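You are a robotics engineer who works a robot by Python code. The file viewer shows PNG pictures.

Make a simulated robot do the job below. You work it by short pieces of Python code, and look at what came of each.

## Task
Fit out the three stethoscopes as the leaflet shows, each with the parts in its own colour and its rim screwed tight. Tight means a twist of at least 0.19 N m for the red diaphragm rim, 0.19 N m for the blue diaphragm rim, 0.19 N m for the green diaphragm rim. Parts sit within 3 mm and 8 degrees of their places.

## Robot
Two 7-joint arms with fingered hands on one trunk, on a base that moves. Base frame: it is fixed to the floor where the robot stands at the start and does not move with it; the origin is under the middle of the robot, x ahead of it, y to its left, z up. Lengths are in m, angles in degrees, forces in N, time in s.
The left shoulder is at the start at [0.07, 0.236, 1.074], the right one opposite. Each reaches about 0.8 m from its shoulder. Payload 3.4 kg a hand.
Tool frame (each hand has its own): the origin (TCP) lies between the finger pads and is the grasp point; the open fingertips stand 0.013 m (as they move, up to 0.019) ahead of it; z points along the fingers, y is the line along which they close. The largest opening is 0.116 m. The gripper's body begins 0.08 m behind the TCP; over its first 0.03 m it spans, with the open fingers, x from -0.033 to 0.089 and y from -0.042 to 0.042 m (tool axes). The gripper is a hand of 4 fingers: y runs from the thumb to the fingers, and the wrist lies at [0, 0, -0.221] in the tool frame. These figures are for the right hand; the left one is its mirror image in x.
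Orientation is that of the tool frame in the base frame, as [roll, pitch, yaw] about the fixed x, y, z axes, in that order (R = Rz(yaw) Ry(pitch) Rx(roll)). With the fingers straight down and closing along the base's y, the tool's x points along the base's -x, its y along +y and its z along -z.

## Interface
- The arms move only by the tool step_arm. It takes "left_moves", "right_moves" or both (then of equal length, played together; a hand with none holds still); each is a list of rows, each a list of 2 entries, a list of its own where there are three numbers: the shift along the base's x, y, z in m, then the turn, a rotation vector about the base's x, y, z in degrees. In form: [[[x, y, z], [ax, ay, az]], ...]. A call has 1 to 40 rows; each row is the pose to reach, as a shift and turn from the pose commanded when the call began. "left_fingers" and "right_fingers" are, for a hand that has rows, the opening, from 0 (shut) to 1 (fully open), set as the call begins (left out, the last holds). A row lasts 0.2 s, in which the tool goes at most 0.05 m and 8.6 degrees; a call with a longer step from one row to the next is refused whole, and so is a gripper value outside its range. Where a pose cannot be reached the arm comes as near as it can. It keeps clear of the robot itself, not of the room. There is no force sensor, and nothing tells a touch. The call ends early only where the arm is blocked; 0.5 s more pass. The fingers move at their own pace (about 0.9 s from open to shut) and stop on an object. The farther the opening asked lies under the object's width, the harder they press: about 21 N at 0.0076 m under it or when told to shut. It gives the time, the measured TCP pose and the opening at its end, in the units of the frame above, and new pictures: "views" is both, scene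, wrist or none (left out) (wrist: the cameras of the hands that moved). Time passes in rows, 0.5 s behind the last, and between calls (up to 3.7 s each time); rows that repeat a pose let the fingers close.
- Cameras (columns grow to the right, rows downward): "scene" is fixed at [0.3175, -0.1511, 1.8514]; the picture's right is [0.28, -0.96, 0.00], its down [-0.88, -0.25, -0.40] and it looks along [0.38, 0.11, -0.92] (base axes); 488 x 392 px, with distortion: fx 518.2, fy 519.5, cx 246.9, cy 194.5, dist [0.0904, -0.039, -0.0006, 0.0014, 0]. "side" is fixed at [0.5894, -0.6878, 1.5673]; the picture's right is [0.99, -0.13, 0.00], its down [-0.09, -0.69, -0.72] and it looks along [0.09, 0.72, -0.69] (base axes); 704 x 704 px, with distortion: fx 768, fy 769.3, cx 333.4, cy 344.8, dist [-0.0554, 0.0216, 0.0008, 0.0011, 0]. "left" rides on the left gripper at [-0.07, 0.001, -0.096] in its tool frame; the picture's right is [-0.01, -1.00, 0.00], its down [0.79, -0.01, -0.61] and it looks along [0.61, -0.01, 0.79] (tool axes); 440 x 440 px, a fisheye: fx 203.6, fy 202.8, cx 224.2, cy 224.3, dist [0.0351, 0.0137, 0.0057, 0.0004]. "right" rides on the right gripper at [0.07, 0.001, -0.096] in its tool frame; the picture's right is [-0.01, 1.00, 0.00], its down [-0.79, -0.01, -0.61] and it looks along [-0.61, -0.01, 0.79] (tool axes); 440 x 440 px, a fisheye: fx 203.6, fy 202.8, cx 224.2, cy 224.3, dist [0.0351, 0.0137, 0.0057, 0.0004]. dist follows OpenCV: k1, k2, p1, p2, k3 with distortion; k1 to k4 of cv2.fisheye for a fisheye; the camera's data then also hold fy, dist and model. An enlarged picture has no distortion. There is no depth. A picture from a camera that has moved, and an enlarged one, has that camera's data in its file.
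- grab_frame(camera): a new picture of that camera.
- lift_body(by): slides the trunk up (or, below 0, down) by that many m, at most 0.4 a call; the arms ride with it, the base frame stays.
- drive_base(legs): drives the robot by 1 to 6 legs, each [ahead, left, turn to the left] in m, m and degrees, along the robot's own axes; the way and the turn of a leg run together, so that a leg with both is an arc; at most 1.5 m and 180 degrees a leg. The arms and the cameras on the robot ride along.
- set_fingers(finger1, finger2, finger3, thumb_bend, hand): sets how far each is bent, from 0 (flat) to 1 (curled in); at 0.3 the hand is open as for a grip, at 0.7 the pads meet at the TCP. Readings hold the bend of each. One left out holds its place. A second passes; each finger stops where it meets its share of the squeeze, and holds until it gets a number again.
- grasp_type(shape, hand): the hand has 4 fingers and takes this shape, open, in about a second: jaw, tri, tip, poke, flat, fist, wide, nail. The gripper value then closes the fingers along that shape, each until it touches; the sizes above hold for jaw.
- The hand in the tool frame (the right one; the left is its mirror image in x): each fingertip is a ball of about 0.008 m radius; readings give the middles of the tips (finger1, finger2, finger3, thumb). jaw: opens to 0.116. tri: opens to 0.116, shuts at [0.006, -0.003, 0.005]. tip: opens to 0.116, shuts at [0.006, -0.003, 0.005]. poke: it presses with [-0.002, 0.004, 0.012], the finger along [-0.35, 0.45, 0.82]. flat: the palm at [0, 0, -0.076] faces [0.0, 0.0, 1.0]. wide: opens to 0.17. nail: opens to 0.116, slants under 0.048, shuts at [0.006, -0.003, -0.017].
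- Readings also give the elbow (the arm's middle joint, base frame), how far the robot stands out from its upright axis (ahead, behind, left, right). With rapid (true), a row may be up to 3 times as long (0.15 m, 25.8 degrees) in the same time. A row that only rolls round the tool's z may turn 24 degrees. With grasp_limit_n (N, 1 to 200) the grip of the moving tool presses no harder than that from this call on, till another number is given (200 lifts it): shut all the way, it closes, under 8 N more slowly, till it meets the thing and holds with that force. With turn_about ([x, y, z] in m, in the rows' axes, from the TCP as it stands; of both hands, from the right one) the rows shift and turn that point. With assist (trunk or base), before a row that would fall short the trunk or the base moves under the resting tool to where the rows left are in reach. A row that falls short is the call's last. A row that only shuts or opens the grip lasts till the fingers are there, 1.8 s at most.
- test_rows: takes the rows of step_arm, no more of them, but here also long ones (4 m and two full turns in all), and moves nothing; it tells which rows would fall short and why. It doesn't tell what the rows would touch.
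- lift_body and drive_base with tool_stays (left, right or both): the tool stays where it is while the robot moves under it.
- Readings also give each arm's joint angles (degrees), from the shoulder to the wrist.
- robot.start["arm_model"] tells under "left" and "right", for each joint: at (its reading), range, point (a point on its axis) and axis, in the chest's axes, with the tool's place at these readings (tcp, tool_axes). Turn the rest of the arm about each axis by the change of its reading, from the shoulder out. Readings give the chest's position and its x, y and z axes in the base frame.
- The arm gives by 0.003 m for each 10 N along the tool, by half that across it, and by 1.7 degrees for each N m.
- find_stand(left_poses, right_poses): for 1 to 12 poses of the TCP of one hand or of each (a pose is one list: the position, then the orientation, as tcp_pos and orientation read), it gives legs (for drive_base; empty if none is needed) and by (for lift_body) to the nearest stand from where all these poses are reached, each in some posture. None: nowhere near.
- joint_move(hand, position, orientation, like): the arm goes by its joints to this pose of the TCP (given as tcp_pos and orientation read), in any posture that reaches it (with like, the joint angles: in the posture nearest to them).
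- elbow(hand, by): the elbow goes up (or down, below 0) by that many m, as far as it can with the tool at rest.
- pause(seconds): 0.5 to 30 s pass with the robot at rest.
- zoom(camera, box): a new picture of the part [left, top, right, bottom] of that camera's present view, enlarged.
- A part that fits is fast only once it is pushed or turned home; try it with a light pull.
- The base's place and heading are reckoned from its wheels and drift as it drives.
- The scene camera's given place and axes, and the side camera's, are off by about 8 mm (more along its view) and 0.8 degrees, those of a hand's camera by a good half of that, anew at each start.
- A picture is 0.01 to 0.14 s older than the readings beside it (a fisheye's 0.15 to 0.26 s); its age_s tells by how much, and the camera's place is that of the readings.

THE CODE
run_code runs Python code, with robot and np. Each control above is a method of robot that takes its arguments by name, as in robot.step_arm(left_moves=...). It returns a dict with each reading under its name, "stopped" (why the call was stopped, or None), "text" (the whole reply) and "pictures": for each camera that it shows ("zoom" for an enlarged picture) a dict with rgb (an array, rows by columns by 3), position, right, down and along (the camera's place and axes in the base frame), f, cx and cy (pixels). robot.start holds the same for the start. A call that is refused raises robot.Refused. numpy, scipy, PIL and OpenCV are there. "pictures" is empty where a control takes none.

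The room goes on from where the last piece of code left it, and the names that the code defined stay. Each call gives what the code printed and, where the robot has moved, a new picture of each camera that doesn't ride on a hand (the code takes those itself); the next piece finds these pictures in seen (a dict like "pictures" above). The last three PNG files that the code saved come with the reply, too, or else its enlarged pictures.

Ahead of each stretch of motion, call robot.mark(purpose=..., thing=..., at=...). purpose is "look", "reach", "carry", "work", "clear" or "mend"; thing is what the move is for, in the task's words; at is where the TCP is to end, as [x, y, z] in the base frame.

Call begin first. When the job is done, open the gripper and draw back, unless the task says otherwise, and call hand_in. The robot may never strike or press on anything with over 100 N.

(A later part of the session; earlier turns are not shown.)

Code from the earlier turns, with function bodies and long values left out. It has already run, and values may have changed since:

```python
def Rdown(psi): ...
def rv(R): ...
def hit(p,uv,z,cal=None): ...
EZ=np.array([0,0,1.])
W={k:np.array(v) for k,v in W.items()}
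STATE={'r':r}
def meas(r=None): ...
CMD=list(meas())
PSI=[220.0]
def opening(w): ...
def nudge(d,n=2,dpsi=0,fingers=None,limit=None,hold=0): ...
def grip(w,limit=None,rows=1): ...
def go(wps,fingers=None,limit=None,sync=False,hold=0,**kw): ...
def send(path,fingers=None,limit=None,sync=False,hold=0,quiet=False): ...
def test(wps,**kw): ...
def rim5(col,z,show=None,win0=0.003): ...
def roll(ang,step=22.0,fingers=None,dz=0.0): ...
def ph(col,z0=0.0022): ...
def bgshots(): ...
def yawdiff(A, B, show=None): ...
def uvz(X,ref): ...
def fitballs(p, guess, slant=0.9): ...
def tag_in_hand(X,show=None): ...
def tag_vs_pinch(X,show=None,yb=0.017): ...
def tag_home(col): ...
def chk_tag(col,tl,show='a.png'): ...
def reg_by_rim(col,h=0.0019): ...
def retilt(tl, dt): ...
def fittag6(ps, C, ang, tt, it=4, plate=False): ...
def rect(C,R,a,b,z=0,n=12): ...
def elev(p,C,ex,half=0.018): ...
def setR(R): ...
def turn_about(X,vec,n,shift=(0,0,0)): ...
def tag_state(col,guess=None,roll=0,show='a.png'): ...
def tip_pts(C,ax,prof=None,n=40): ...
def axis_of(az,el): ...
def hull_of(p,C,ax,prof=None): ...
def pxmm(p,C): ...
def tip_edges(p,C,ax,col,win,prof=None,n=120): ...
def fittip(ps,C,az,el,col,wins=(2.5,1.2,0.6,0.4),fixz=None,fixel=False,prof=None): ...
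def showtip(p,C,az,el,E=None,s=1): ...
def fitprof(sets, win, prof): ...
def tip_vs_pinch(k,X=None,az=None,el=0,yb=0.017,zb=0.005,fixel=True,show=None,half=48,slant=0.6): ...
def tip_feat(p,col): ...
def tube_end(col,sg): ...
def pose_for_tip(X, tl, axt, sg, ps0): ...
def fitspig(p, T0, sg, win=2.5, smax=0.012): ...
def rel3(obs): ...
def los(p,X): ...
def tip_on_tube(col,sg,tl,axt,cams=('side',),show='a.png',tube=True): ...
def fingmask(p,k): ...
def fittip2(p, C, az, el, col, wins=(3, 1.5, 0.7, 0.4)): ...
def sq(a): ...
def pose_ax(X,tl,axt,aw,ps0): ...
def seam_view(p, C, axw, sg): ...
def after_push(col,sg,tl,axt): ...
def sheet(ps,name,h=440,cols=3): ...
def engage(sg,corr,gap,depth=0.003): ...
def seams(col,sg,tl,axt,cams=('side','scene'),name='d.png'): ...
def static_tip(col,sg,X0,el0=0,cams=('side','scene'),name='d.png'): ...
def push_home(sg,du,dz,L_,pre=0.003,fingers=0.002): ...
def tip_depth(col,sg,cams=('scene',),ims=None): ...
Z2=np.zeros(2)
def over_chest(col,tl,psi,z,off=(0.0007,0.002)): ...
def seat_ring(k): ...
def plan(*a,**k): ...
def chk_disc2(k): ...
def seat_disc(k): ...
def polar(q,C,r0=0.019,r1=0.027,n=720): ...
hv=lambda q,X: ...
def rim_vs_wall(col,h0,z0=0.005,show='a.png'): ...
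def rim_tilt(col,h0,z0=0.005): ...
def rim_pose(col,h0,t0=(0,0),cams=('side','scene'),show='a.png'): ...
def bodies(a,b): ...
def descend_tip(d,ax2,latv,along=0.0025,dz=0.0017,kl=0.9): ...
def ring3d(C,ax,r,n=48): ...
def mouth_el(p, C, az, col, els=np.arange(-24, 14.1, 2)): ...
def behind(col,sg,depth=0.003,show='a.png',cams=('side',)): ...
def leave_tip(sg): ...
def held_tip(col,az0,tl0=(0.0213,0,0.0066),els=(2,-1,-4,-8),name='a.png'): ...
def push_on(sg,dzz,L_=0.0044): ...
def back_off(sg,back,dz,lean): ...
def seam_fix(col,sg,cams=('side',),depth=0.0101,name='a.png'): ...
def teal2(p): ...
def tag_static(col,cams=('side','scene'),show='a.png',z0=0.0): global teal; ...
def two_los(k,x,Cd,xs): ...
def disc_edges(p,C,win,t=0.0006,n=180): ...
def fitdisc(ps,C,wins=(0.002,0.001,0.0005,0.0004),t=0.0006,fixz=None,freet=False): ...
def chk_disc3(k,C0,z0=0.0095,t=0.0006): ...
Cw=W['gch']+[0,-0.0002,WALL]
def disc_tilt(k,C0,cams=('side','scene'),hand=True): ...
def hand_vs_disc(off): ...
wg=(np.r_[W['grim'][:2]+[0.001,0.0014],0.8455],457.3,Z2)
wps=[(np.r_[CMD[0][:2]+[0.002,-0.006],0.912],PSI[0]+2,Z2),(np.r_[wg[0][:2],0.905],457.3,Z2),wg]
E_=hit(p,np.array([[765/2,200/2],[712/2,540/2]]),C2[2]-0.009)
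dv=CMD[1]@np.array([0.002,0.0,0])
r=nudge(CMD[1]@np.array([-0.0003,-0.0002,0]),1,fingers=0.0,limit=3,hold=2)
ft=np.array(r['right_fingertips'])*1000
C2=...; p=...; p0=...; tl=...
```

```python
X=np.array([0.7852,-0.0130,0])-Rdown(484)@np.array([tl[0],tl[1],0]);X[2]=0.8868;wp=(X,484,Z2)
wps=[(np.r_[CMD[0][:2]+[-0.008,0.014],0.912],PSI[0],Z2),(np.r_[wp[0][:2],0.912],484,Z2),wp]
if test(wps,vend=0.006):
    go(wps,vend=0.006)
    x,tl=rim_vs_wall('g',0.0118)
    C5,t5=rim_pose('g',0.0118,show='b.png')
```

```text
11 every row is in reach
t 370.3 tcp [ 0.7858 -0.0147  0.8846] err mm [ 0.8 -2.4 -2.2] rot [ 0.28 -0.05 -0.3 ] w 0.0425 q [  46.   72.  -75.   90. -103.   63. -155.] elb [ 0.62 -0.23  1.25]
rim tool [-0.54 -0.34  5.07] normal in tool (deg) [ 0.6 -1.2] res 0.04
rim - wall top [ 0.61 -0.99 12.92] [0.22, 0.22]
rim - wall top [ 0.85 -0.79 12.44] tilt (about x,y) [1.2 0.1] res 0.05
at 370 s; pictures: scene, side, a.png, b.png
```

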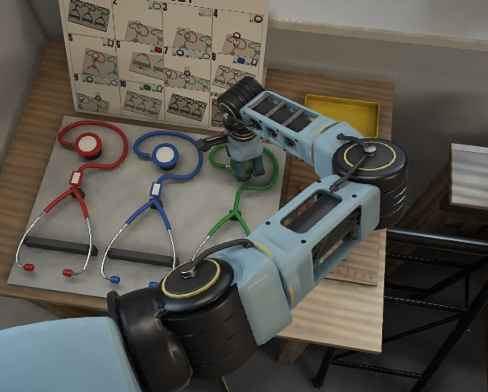

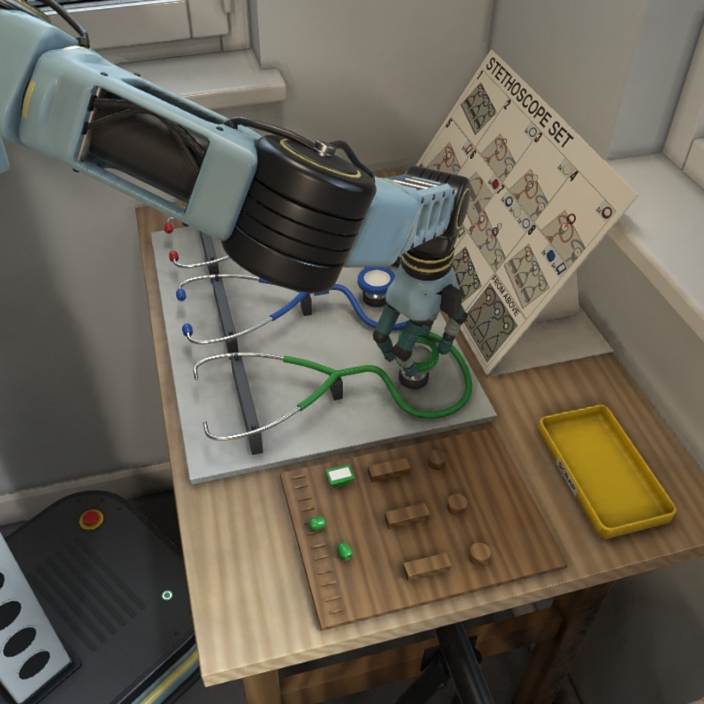

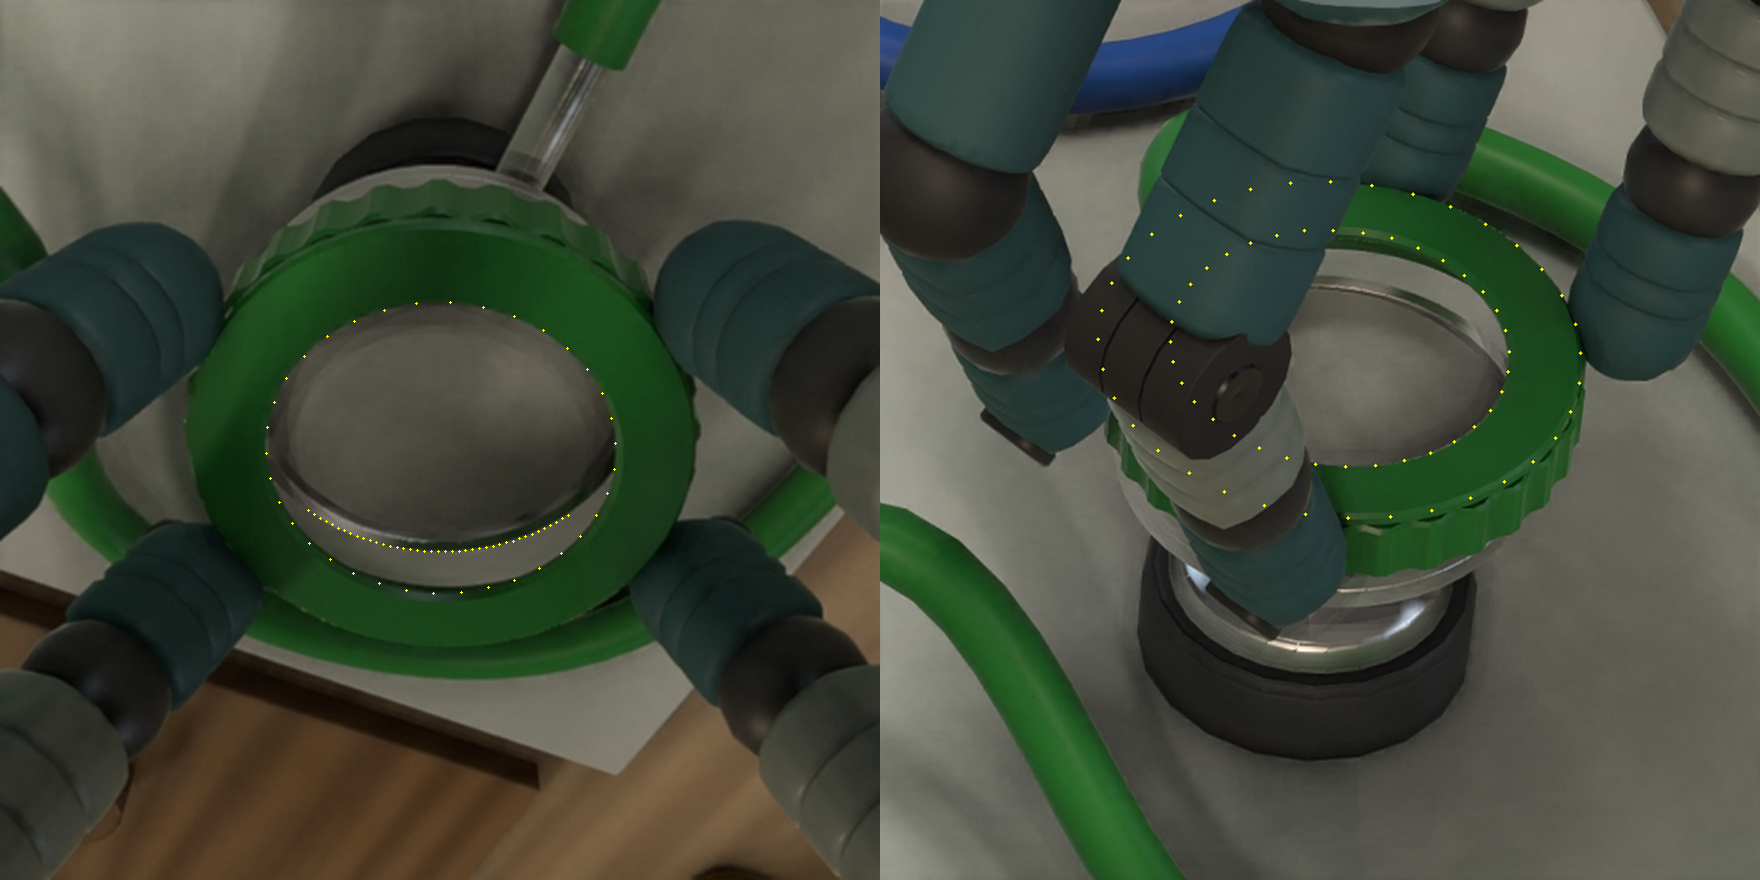

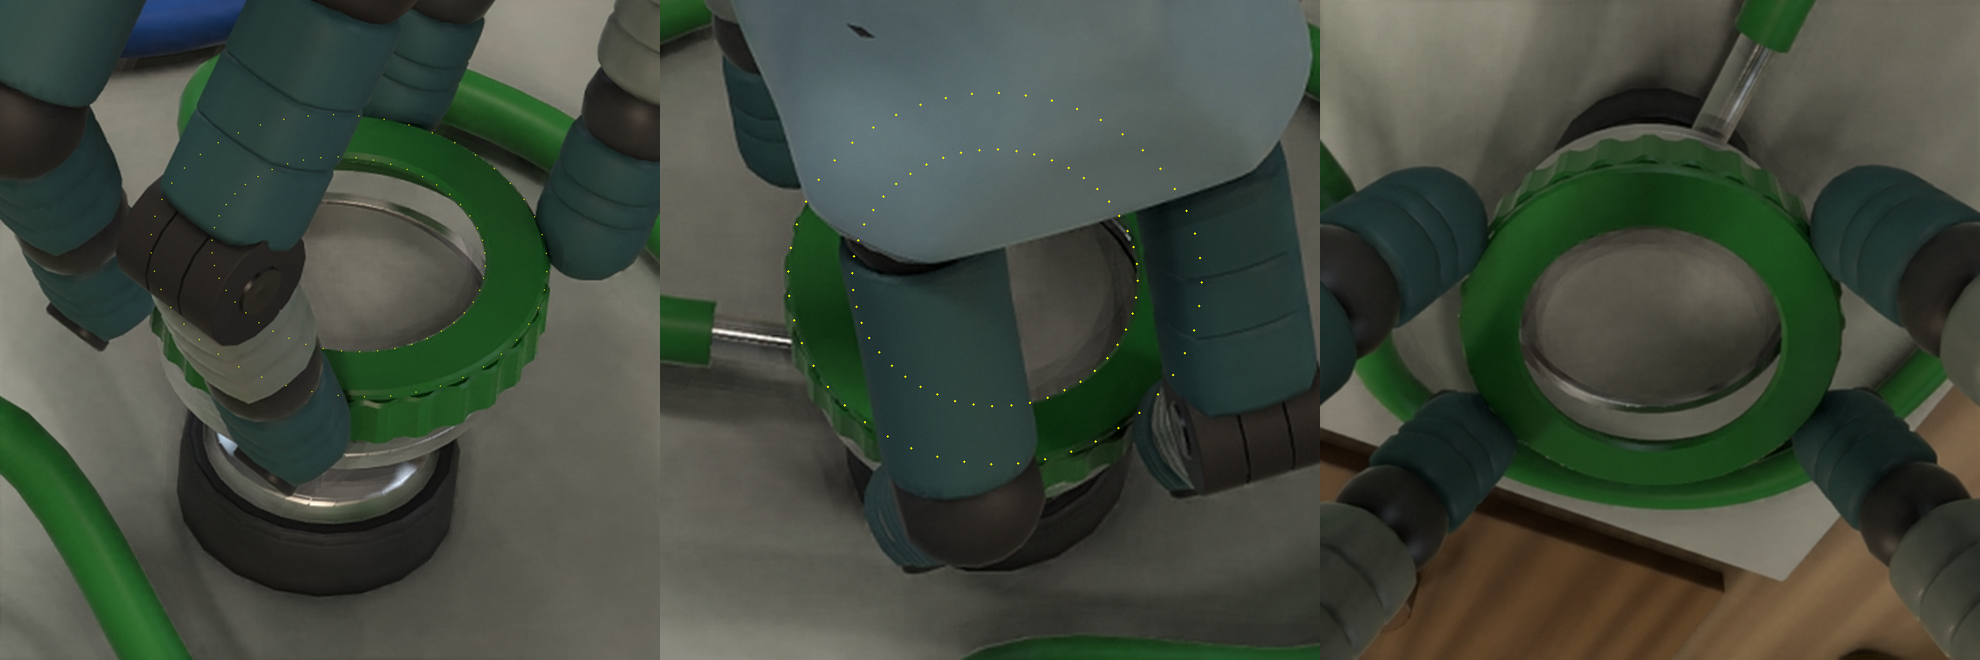

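```python
p0=CMD[0].copy();dv=np.array([-0.0007,0.0007,-0.0025]);tt=np.array([-0.8,0.0])
send([(p0+dv*[1,1,0.8],PSI[0],tt),(p0+dv,PSI[0],tt)])
x,tl=rim_vs_wall('g',0.0099)
C5,t5=rim_pose('g',0.0099,show='b.png')
```

```text
t 370.9 tcp [ 0.7841 -0.0146  0.8836] err mm [-0.2 -3.  -0.7] rot [ 0.11 -0.23 -0.3 ] w 0.0425 q [  47.   72.  -76.   90. -104.   64. -154.] elb [ 0.62 -0.23  1.25]
rim tool [-0.44 -0.33  4.91] normal in tool (deg) [ 0.5 -1.2] res 0.05
rim - wall top [-0.27  0.64  8.66] [0.56, 0.56]
rim - wall top [ 0.04 -0.1   9.7 ] tilt (about x,y) [ 0.3 -0. ] res 0.04
at 371 s; pictures: scene, side, a.png, b.png
```

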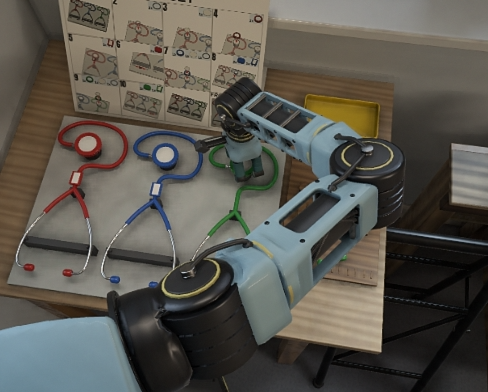

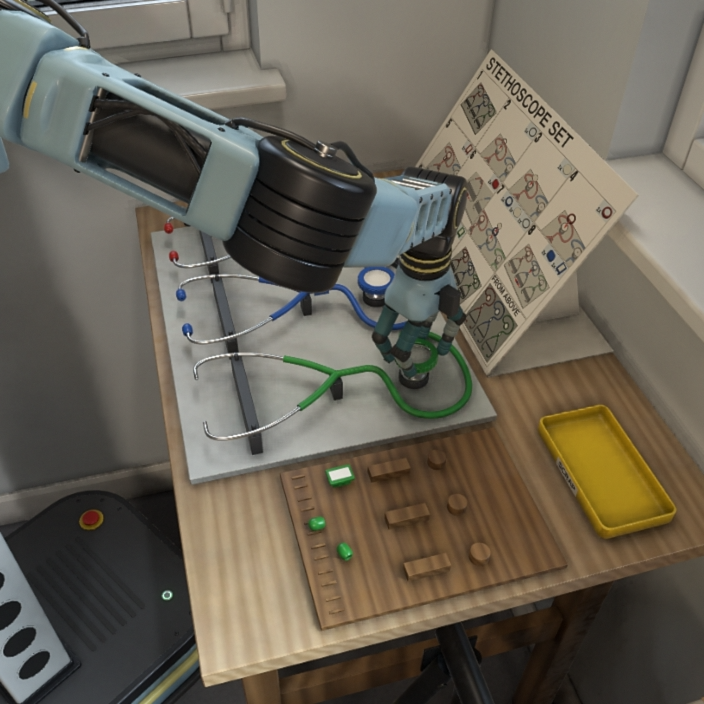

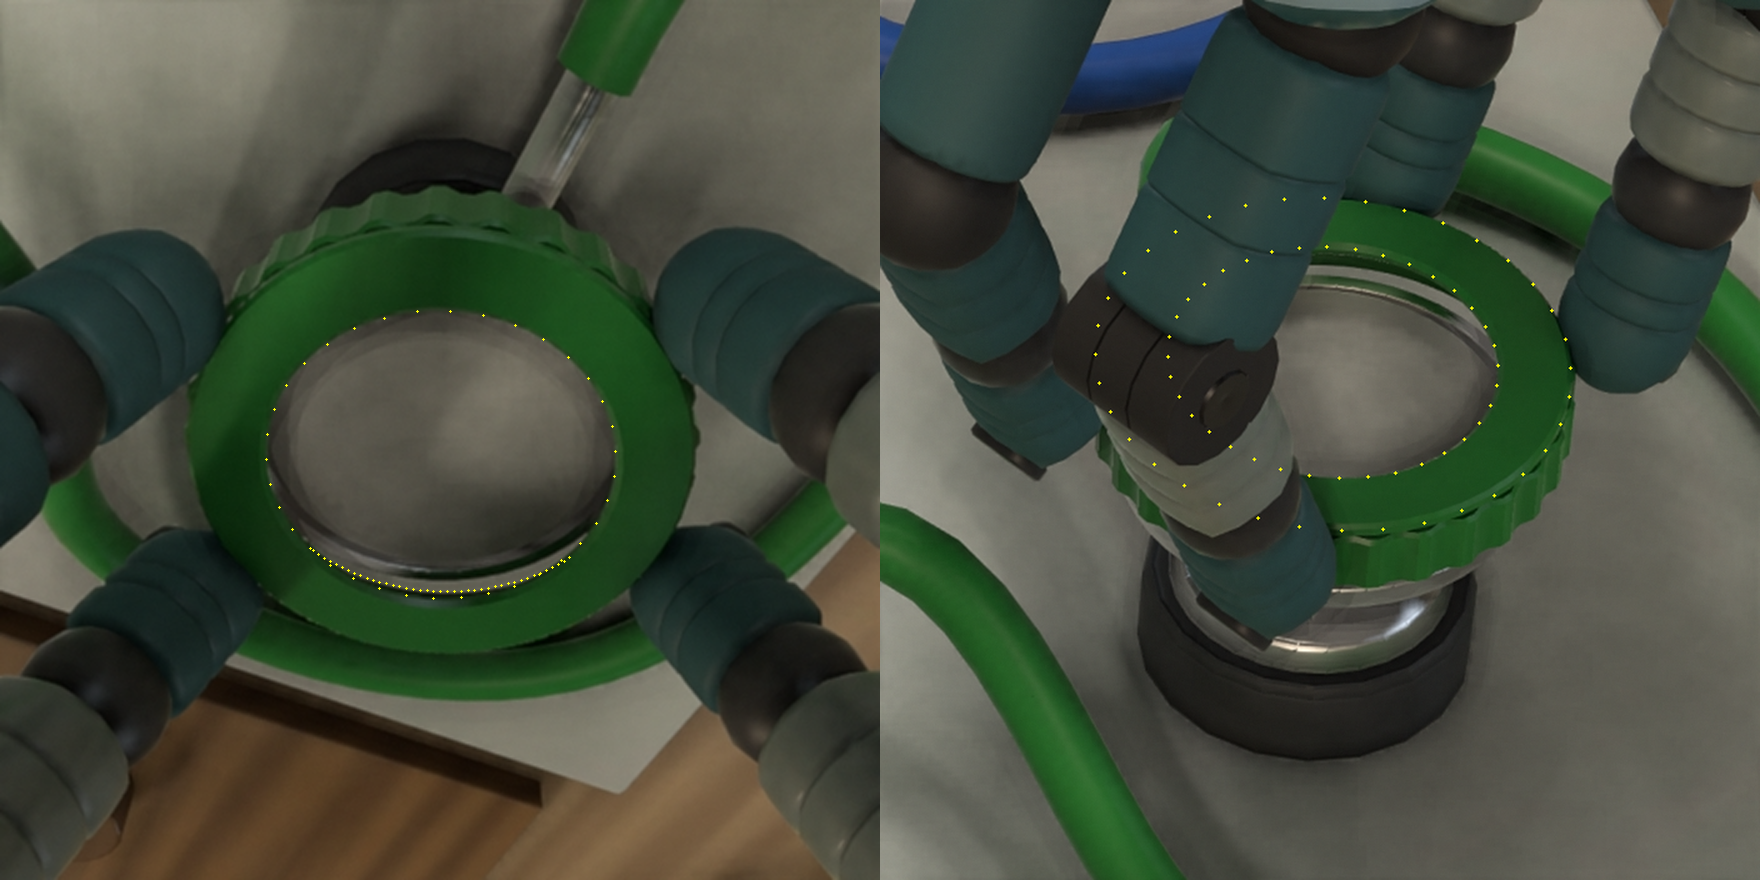

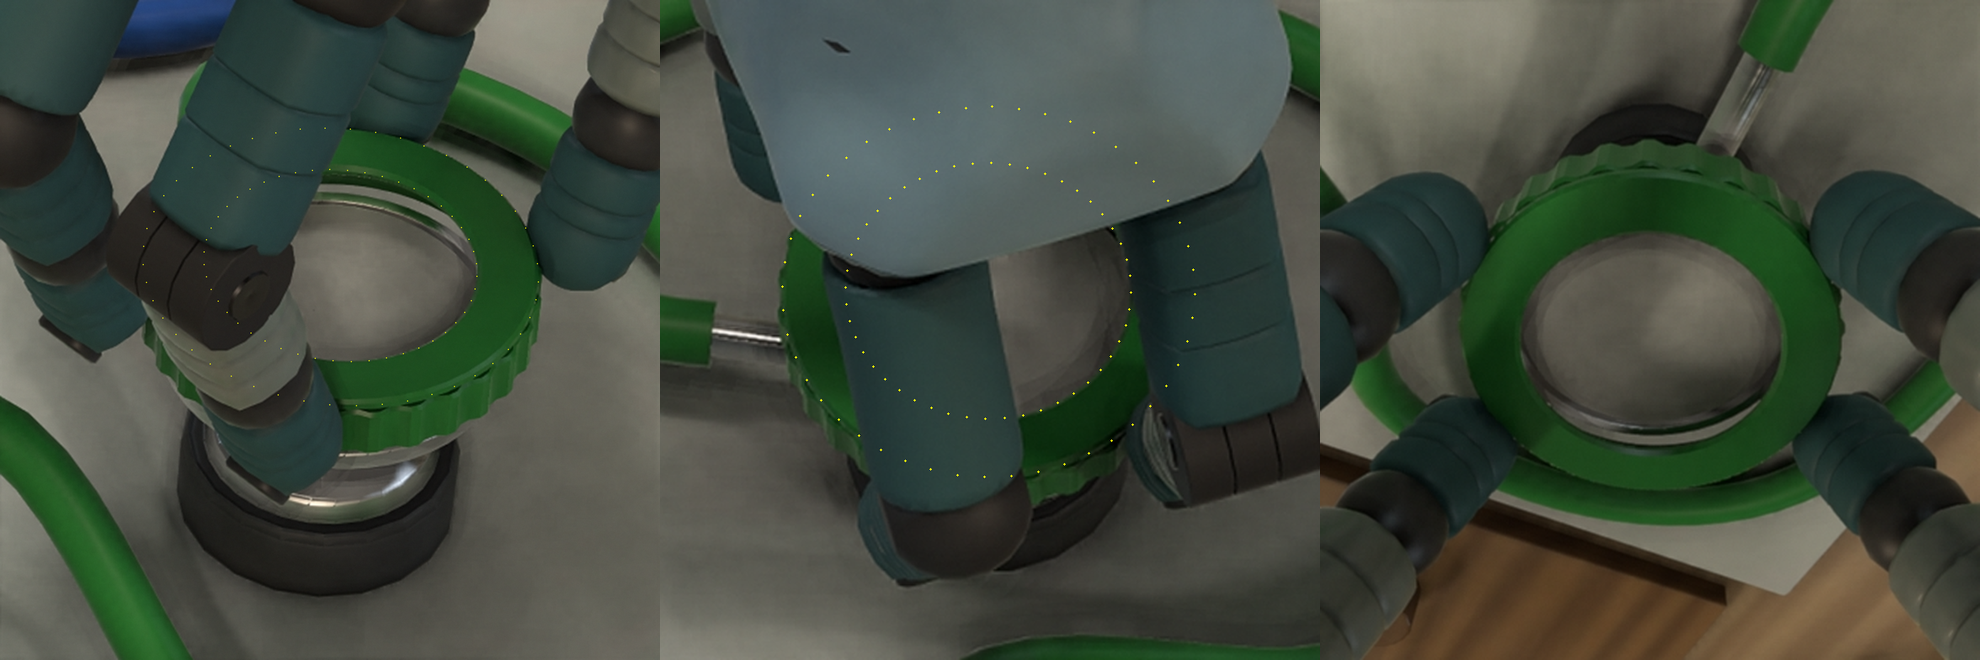

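```python
p0=CMD[0].copy();h=np.array([-0.0001,-0.0001,0])
send([(p0+h-EZ*z,PSI[0]) for z in (0.0012,0.0027,0.004)])
C5,t5=rim_pose('g',0.006,show='b.png');p,C2,tl,nt=rim5('g',0.005)
if np.abs(t5).max()<1.5:
    p0=CMD[0].copy();send([(p0-EZ*z,PSI[0]) for z in (0.0016,0.003,0.0036)])
    C5,t5=rim_pose('g',0.0042,show='b.png');p,C2,tl,nt=rim5('g',0.0045)
```

```text
t 372.0 tcp [ 0.7832 -0.0145  0.8784] err mm [-1.  -2.8 -1.9] rot [ 0.19 -0.17 -0.3 ] w 0.0425 q [  46.   71.  -76.   89. -105.   63. -154.] elb [ 0.62 -0.22  1.25]
rim - wall top [-0.26  0.24  5.44] tilt (about x,y) [ 0.3 -0.1] res 0.05
rim tool [-0.45 -0.37  4.98] normal in tool (deg) [ 0.7 -0.9] res 0.04
t 372.7 tcp [ 0.7843 -0.0133  0.8773] err mm [ 0.1 -1.6  0.6] rot [ 0.25 -0.25 -0.3 ] w 0.0422 q [  46.   71.  -76.   89. -105.   63. -154.] elb [ 0.62 -0.23  1.25]
rim - wall top [-0.13 -0.12  4.01] tilt (about x,y) [0.3 1. ] res 0.05
rim tool [-0.53 -0.42  5.2 ] normal in tool (deg) [ 0.1 -0.1] res 0.04
at 373 s; pictures: scene, side, b.png
```

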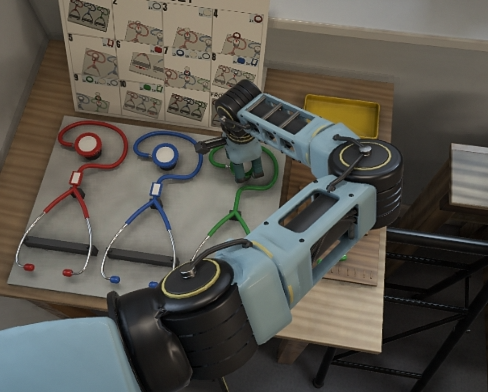

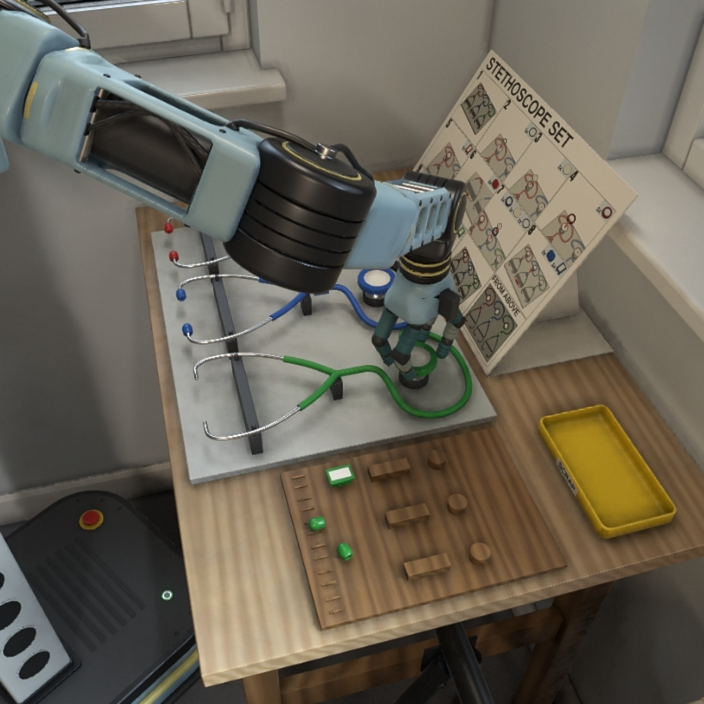

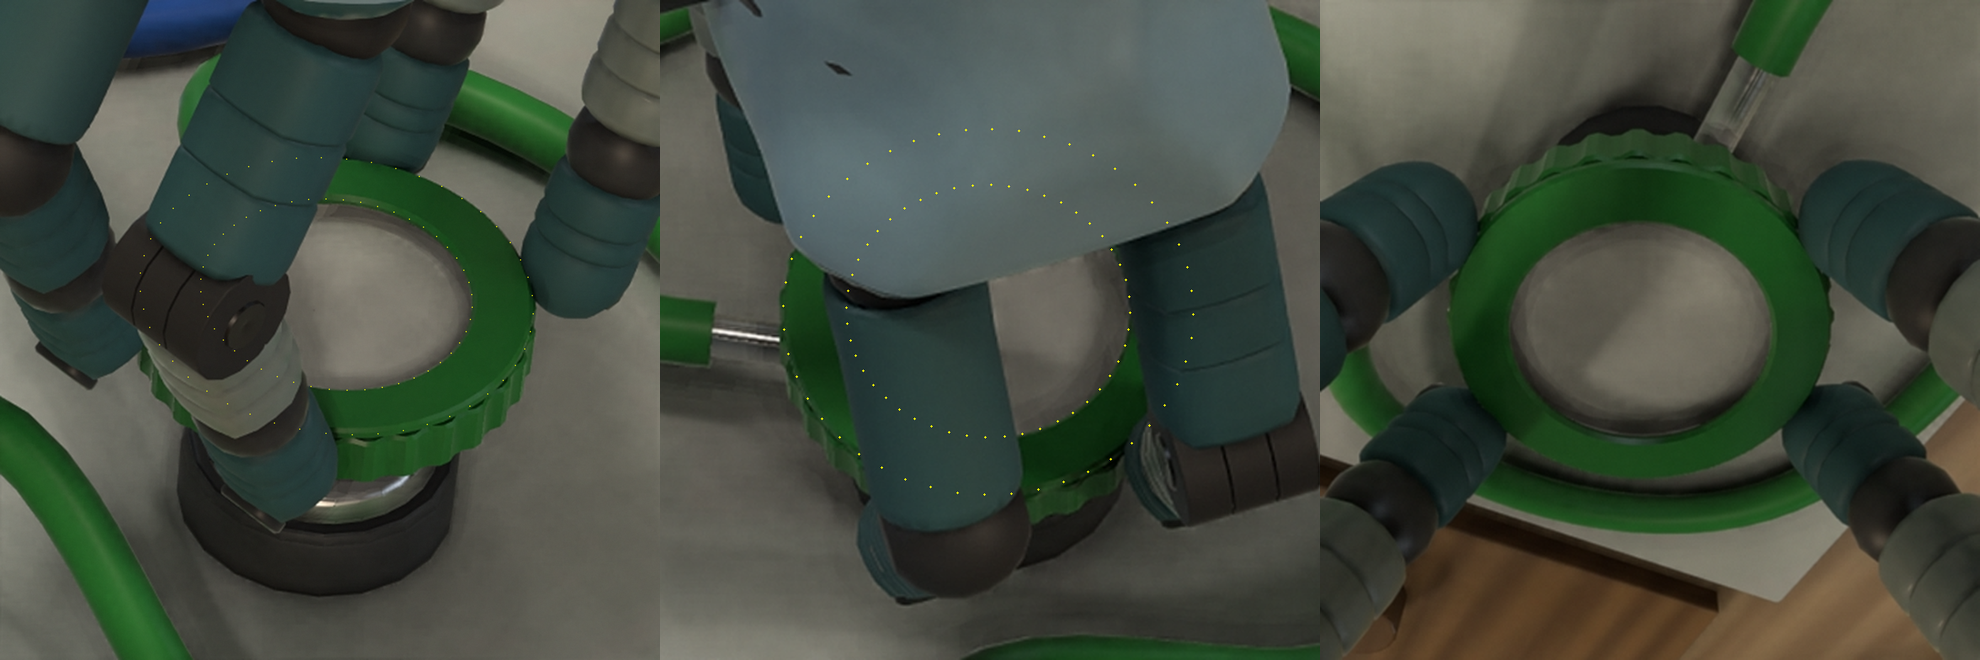

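```python
robot.mark(purpose='work',thing='green diaphragm rim',at=[float(v) for v in CMD[0]-EZ*0.001])
f0,tl0,K0=ph('g',0.0052);print(f0,tl0)
p0=CMD[0].copy();n=17;s=np.r_[np.ones(n-1),0.5];s=np.cumsum(s)/s.sum()
path=[(p0,PSI[0]-5,Z2)]+[(p0-EZ*0.001*f,PSI[0]-5-297*f,Z2) for f in s]
try:
    r=send(path,fingers=0,limit=4)
except robot.Refused as ex:
    print('refused',ex)
f1,tl1,K1=ph('g',0.0048);print(f1,tl1,(f1-f0+6)%12-6)
C5,t5=rim_pose('g',0.0032)
print(np.array(STATE['r']['right_fingertips'])*1000,STATE['r']['right_joint angles'])
```

```text
0.16 [-0.0005 -0.0004  0.0052]
t 376.8 tcp [ 0.784  -0.0144  0.8772] err mm [-0.2 -2.7  1.5] rot [-0.   0.1 -0.6] w 0.0419 q [  37.   70.  -64.   88. -107.   65.  146.] elb [ 0.62 -0.23  1.23]
-2.37 [-0.0005 -0.0009  0.0043] -2.5300000000000002
rim - wall top [-0.06 -0.06  2.83] tilt (about x,y) [-0.3 -0.2] res 0.08
[[ 18.4  26.7   3.7]
 [-18.9  28.1   5.1]
 [-19.6 -29.4   4.9]
 [ 19.6 -29.4   4. ]] [36.6, 69.8, -63.7, 88.0, -106.8, 65.2, 146.3]
at 377 s; pictures: scene, side, a.png
```

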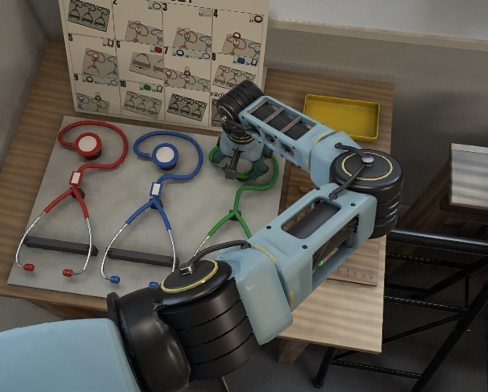

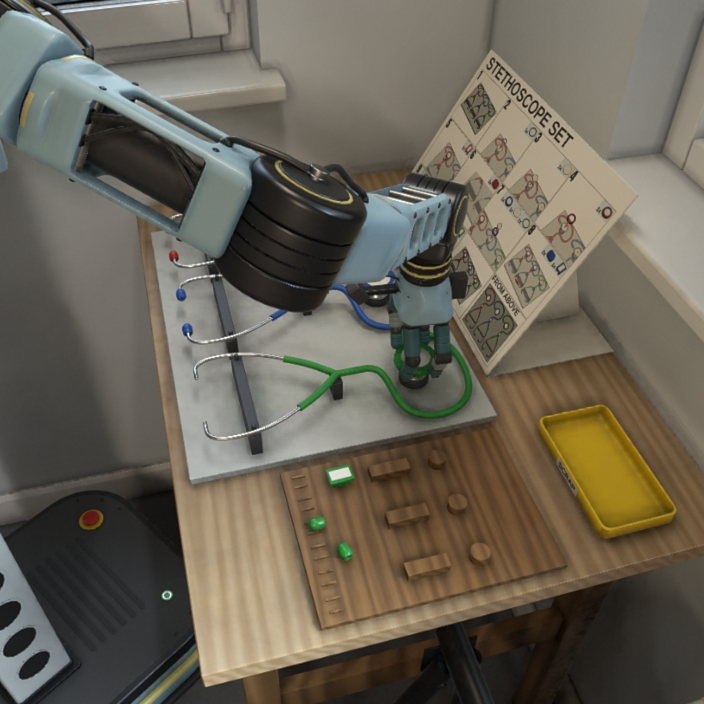

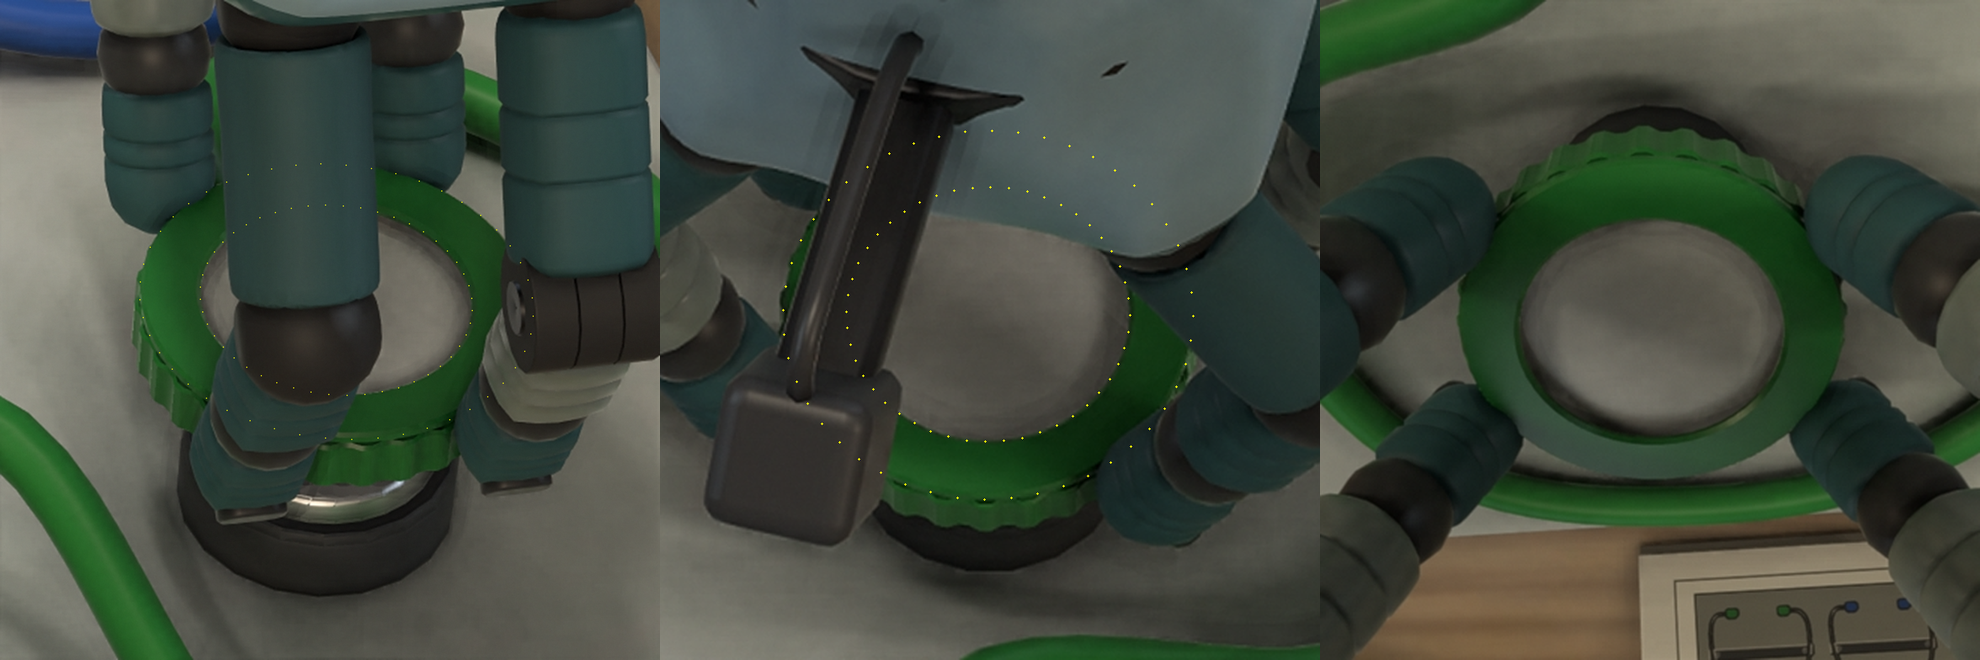

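```python
c=np.r_[CMD[0][:2],0.8752]
path=[(c,PSI[0],Z2)]*2;n=15;s=np.r_[0.5,np.ones(n-2),0.5];s=np.cumsum(s)/s.sum()
path+=[(c,PSI[0]+300*f,Z2) for f in s]
r=send(path,fingers=opening(0.056))
p,C2,tl,nt=rim5('g',0.0025,None,0.002)
C5,t5=rim_pose('g',0.0032,show=None)
if np.hypot(*tl[:2])<0.002 and 0.0005<tl[2]<0.0042 and np.abs(t5).max()<1.5:
    d=CMD[1]@np.array([tl[0],tl[1],0])*0.6-EZ*(tl[2]-0.002)*0.7
    r=nudge(d,1,fingers=0,limit=8,hold=3)
    f0,tl0,K0=ph('g',0.002);print(f0,tl0,np.array(r['right_fingertips'])*1000)
    r=roll(-300,step=18,dz=-0.0006)
    f1,tl1,K1=ph('g',0.002);print(f1,tl1,(f1-f0+6)%12-6)
    C5,t5=rim_pose('g',0.0024)
```

```text
t 381.4 tcp [ 0.784  -0.013   0.8748] err mm [-0.2 -1.3 -0.4] rot [ 0.13 -0.39 -0.1 ] w 0.0562 q [  45.   71.  -75.   88. -105.   62. -153.] elb [ 0.62 -0.23  1.24]
rim tool [-1.05 -0.5   2.3 ] normal in tool (deg) [0.5 0.3] res 0.01
rim - wall top [-0.16 -0.21  3.2 ] tilt (about x,y) [0.1 0.7] res 0.05
t 383.2 tcp [ 0.7839 -0.0148  0.8727] err mm [-0.4 -2.4 -2.3] rot [ 0.07 -0.31 -0.2 ] w 0.0403 q [  45.   71.  -75.   88. -104.   62. -153.] elb [ 0.62 -0.23  1.24]
-1.18 [-0.0008 -0.0005  0.0011] [[ 18.4  27.2   5.3]
 [-18.6  28.2   3.7]
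 [-18.7 -28.7   5.1]
 [ 18.9 -27.5   4.3]]
t 387.5 tcp [ 0.7825 -0.0139  0.873 ] err mm [-1.8 -1.5 -1.4] rot [ 0.4   0.01 -0.4 ] w 0.0402 q [  36.   70.  -64.   88. -107.   64.  146.] elb [ 0.62 -0.23  1.23]
-1.9 [-0.0007 -0.0002  0.0012] -0.7199999999999998
rim - wall top [-0.06 -0.06  2.05] tilt (about x,y) [-0.2 -0.2] res 0.05
at 388 s; pictures: scene, side, a.png
```

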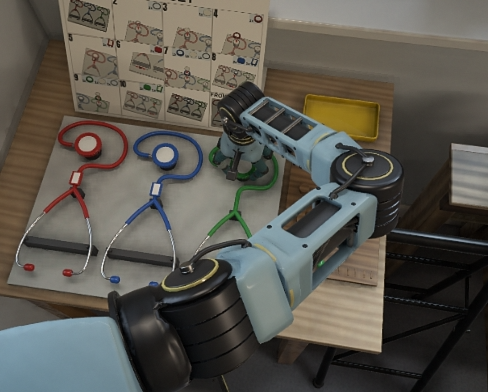

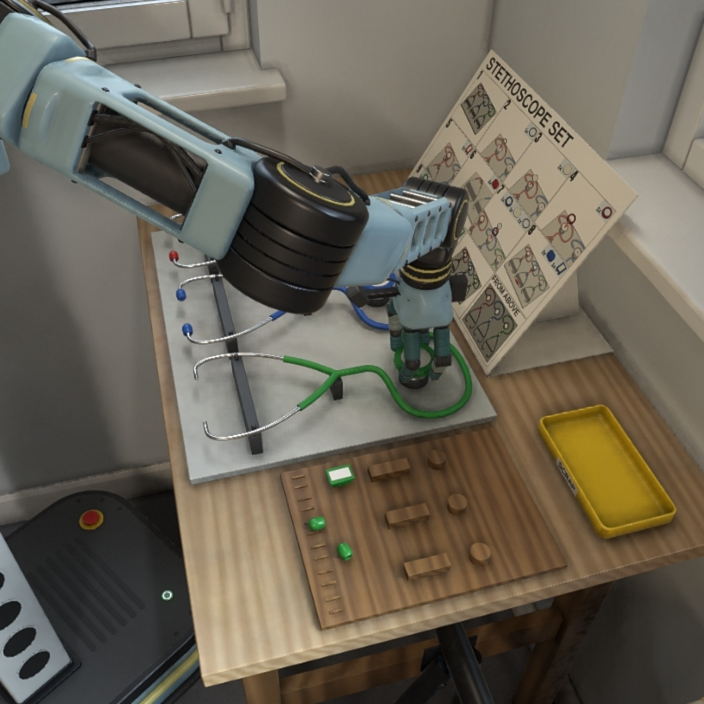

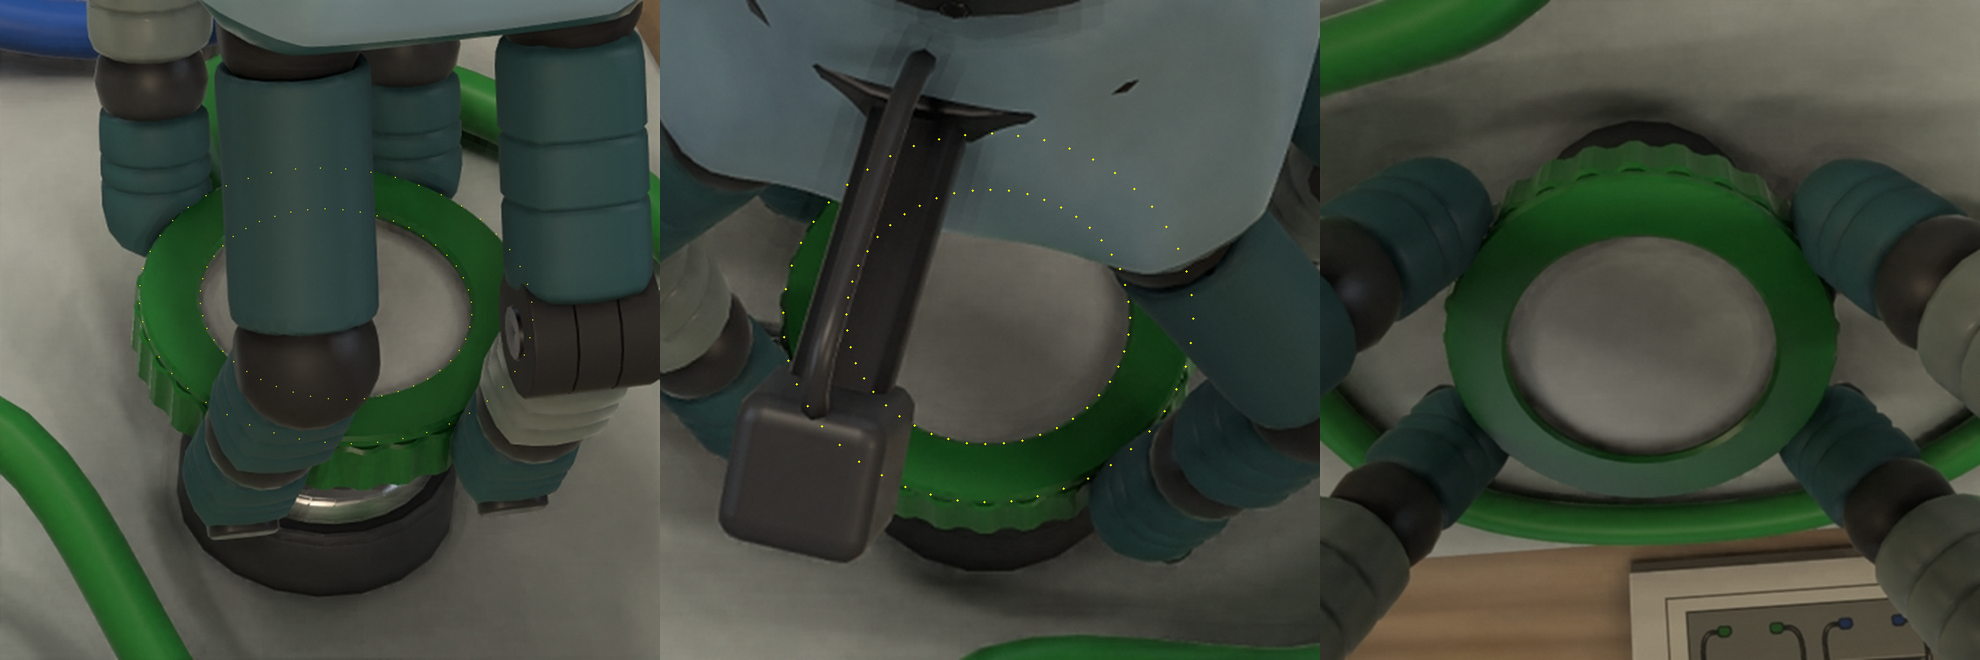

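```python
c=np.r_[CMD[0][:2],0.8744]
path=[(c,PSI[0],Z2)]*2;n=13;s=np.r_[0.5,np.ones(n-2),0.5];s=np.cumsum(s)/s.sum()
path+=[(c,PSI[0]+255*f,Z2) for f in s]
r=send(path,fingers=opening(0.055))
p,C2,tl,nt=rim5('g',0.0022,None,0.002)
grip(0,8)
f0,tl0,K0=ph('g',0.0018);print(f0,tl0)
r=roll(-145,step=16,dz=-0.0003)
f1,tl1,K1=ph('g',0.0018);print(f1,tl1,(f1-f0+6)%12-6)
C5,t5=rim_pose('g',0.002)
print(np.array(r['right_fingertips'])*1000, r['right_joint angles'])
```

```text
t 391.9 tcp [ 0.7833 -0.0136  0.873 ] err mm [-1.  -1.2 -1.4] rot [-0.24 -0.15 -0.1 ] w 0.0552 q [  44.   71.  -73.   88. -105.   62. -108.] elb [ 0.62 -0.22  1.24]
rim tool [-1.67  0.72  2.93] normal in tool (deg) [0.3 0. ] res 0.01
t 393.0 tcp [ 0.784  -0.0146  0.8733] err mm [-0.3 -2.2 -1.1] rot [-0.14 -0.17 -0.2 ] w 0.04 q [  44.   70.  -73.   88. -105.   62. -108.] elb [ 0.62 -0.22  1.24]
[[ 19.4  28.3   5.1]
 [-19.3  28.8   3.7]
 [-19.7 -29.    4.2]
 [ 19.2 -26.9   3.4]] None
1.82 [-0.001   0.0004  0.0018]
t 395.7 tcp [ 0.7837 -0.0128  0.8724] err mm [-0.6 -0.4 -1.7] rot [0.16 0.39 0.9 ] w 0.0404 q [  40.   70.  -68.   88. -105.   64.   35.] elb [ 0.62 -0.23  1.24]
2.22 [0.0023 0.0001 0.0023] 0.40000000000000036
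rim - wall top [-0.14 -0.1   1.88] tilt (about x,y) [0.  0.5] res 0.05
[[ 18.7  28.9   5.1]
 [-18.9  26.7   3.7]
 [-19.7 -25.9   4.8]
 [ 19.5 -29.7   5.7]] [39.8, 70.2, -68.1, 87.8, -105.4, 63.8, 35.1]
at 396 s; pictures: scene, side, a.png
```

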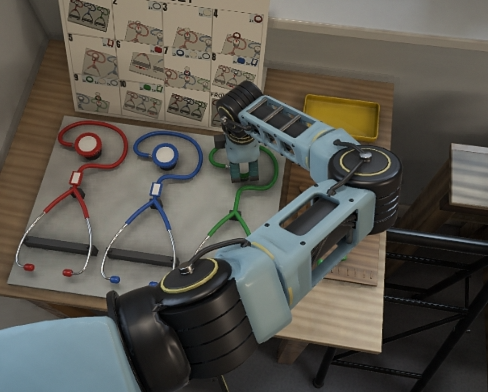

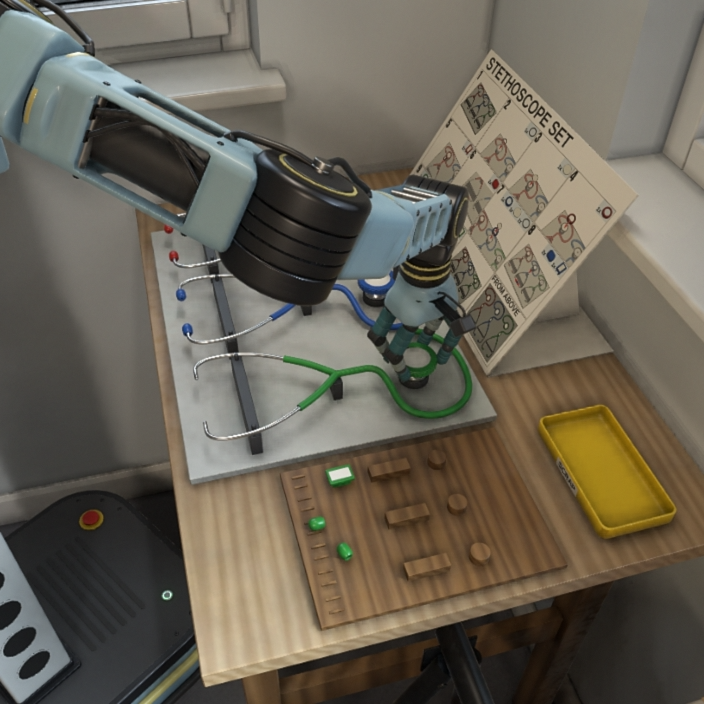

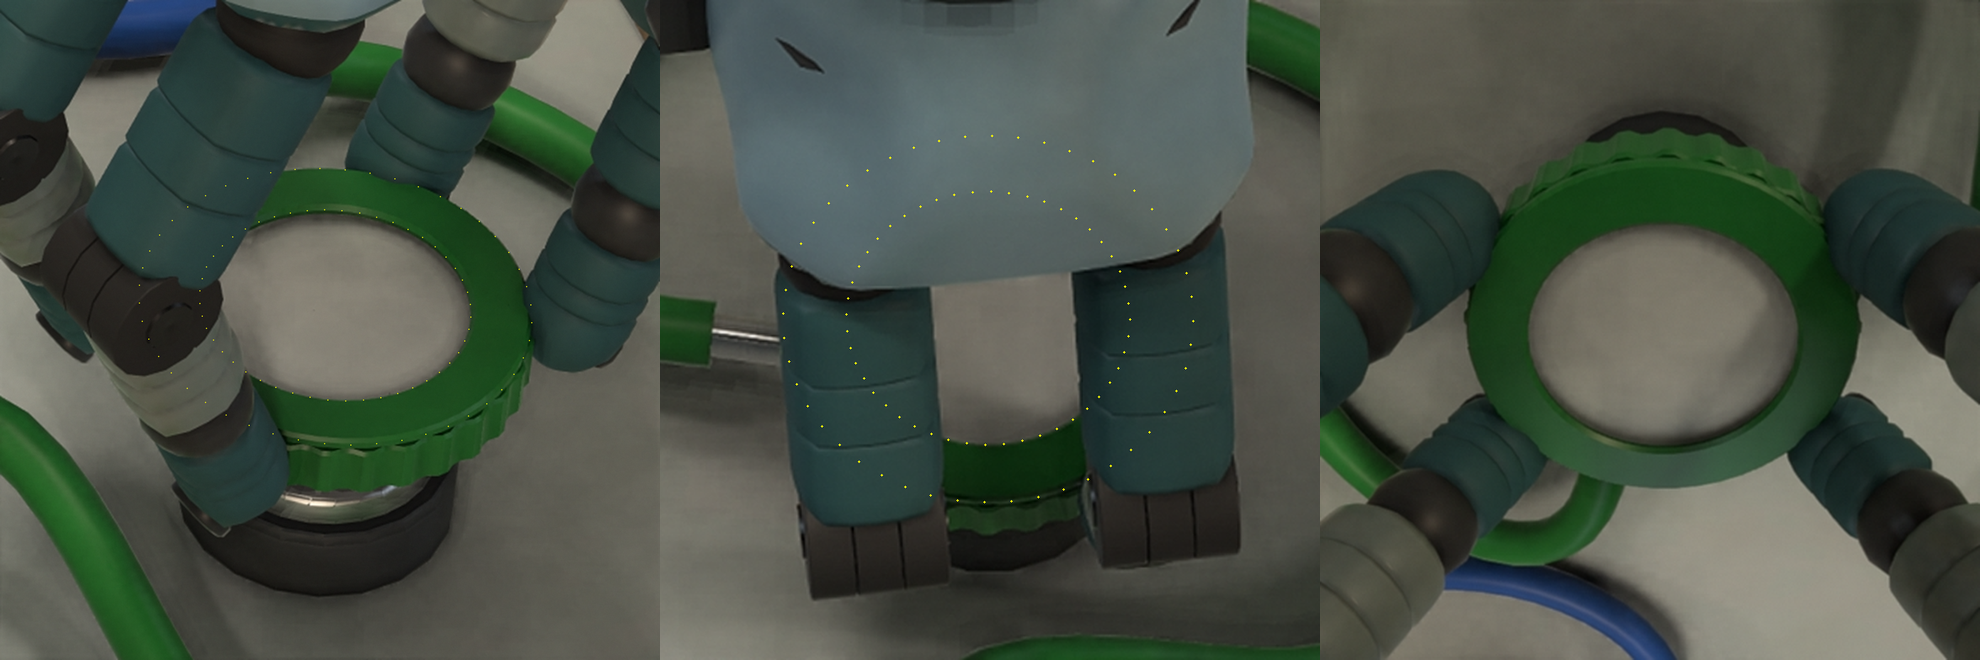

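```python
A=bgshots();yA=rv(meas()[1]@CMD[1].T)
robot.mark(purpose='clear',thing='green diaphragm rim',at=CMD[0].tolist())
grip(0.054)
B=bgshots();print('reading',yA,rv(meas()[1]@CMD[1].T))
print(yawdiff(A,B))
C5,t5=rim_pose('g',0.002)
print(STATE['r']['text'])
```

```text
t 396.9 tcp [ 0.7835 -0.0126  0.8731] err mm [-0.8 -0.2 -1. ] rot [0.11 0.26 0.  ] w 0.0541 q [  40.   70.  -68.   88. -105.   64.   36.] elb [ 0.62 -0.23  1.24]
[[ 19.   35.3   5.3]
 [-18.7  35.4   4.6]
 [-18.8 -35.8   4.9]
 [ 19.2 -35.3   4.9]] None
reading [0.1627 0.3918 0.9008] [0.1105 0.2604 0.0003]
(array([ 0.2922, -0.4618,  0.4674,  0.2998, -0.4922, -0.5553]), np.float64(9.75562386101802), 75)
rim - wall top [-0.16 -0.19  1.98] tilt (about x,y) [0.  0.4] res 0.05
time_s: 396.9
left_tcp_pos: [0.4604, 0.3423, 1.6887]
left_orientation: [-179.9, 69.8, -139.7]
left_gripper_width: 0.1158
left_shape: jaw
left_bend: [0.3, 0.3, 0.3, 0.3]
left_fingertips: [[-0.0185, 0.0663, 0.0047], [0.0189, 0.0659, 0.0049], [0.0194, -0.0657, 0.0055], [-0.0191, -0.0658, 0.005]]
left_joint angles: [160.3, 17.5, -83.0, 74.4, -91.7, 97.0, -33.0]
left_elbow: [0.1225, 0.3669, 1.5729]
right_tcp_pos: [0.7835, -0.0126, 0.8731]
right_orientation: [179.8, 0.2, -68.0]
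right_gripper_width: 0.0541
right_shape: jaw
right_bend: [0.51, 0.52, 0.51, 0.51]
right_fingertips: [[0.019, 0.0353, 0.0053], [-0.0187, 0.0354, 0.0046], [-0.0188, -0.0358, 0.0049], [0.0192, -0.0353, 0.0049]]
right_joint angles: [39.8, 70.2, -68.1, 87.7, -105.4, 63.8, 35.8]
right_elbow: [0.6156, -0.2263, 1.2372]
right joints allow a turn about the tool's z of: [130.0, -210.0]
trunk travel left (down, up): [-0.826, 0.114]
robot x, y, heading: [0.1866, 0.0447, 39.7]
stands out: [0.49, 0.263, 0.357, 0.549]
chest position: [0.191, 0.0447, 1.3221]
chest axes: [[0.7668, 0.6419, -0.0018], [-0.6419, 0.7668, 0.0011], [0.0021, 0.0003, 1.0]]
at 397 s; pictures: scene, side, a.png
```

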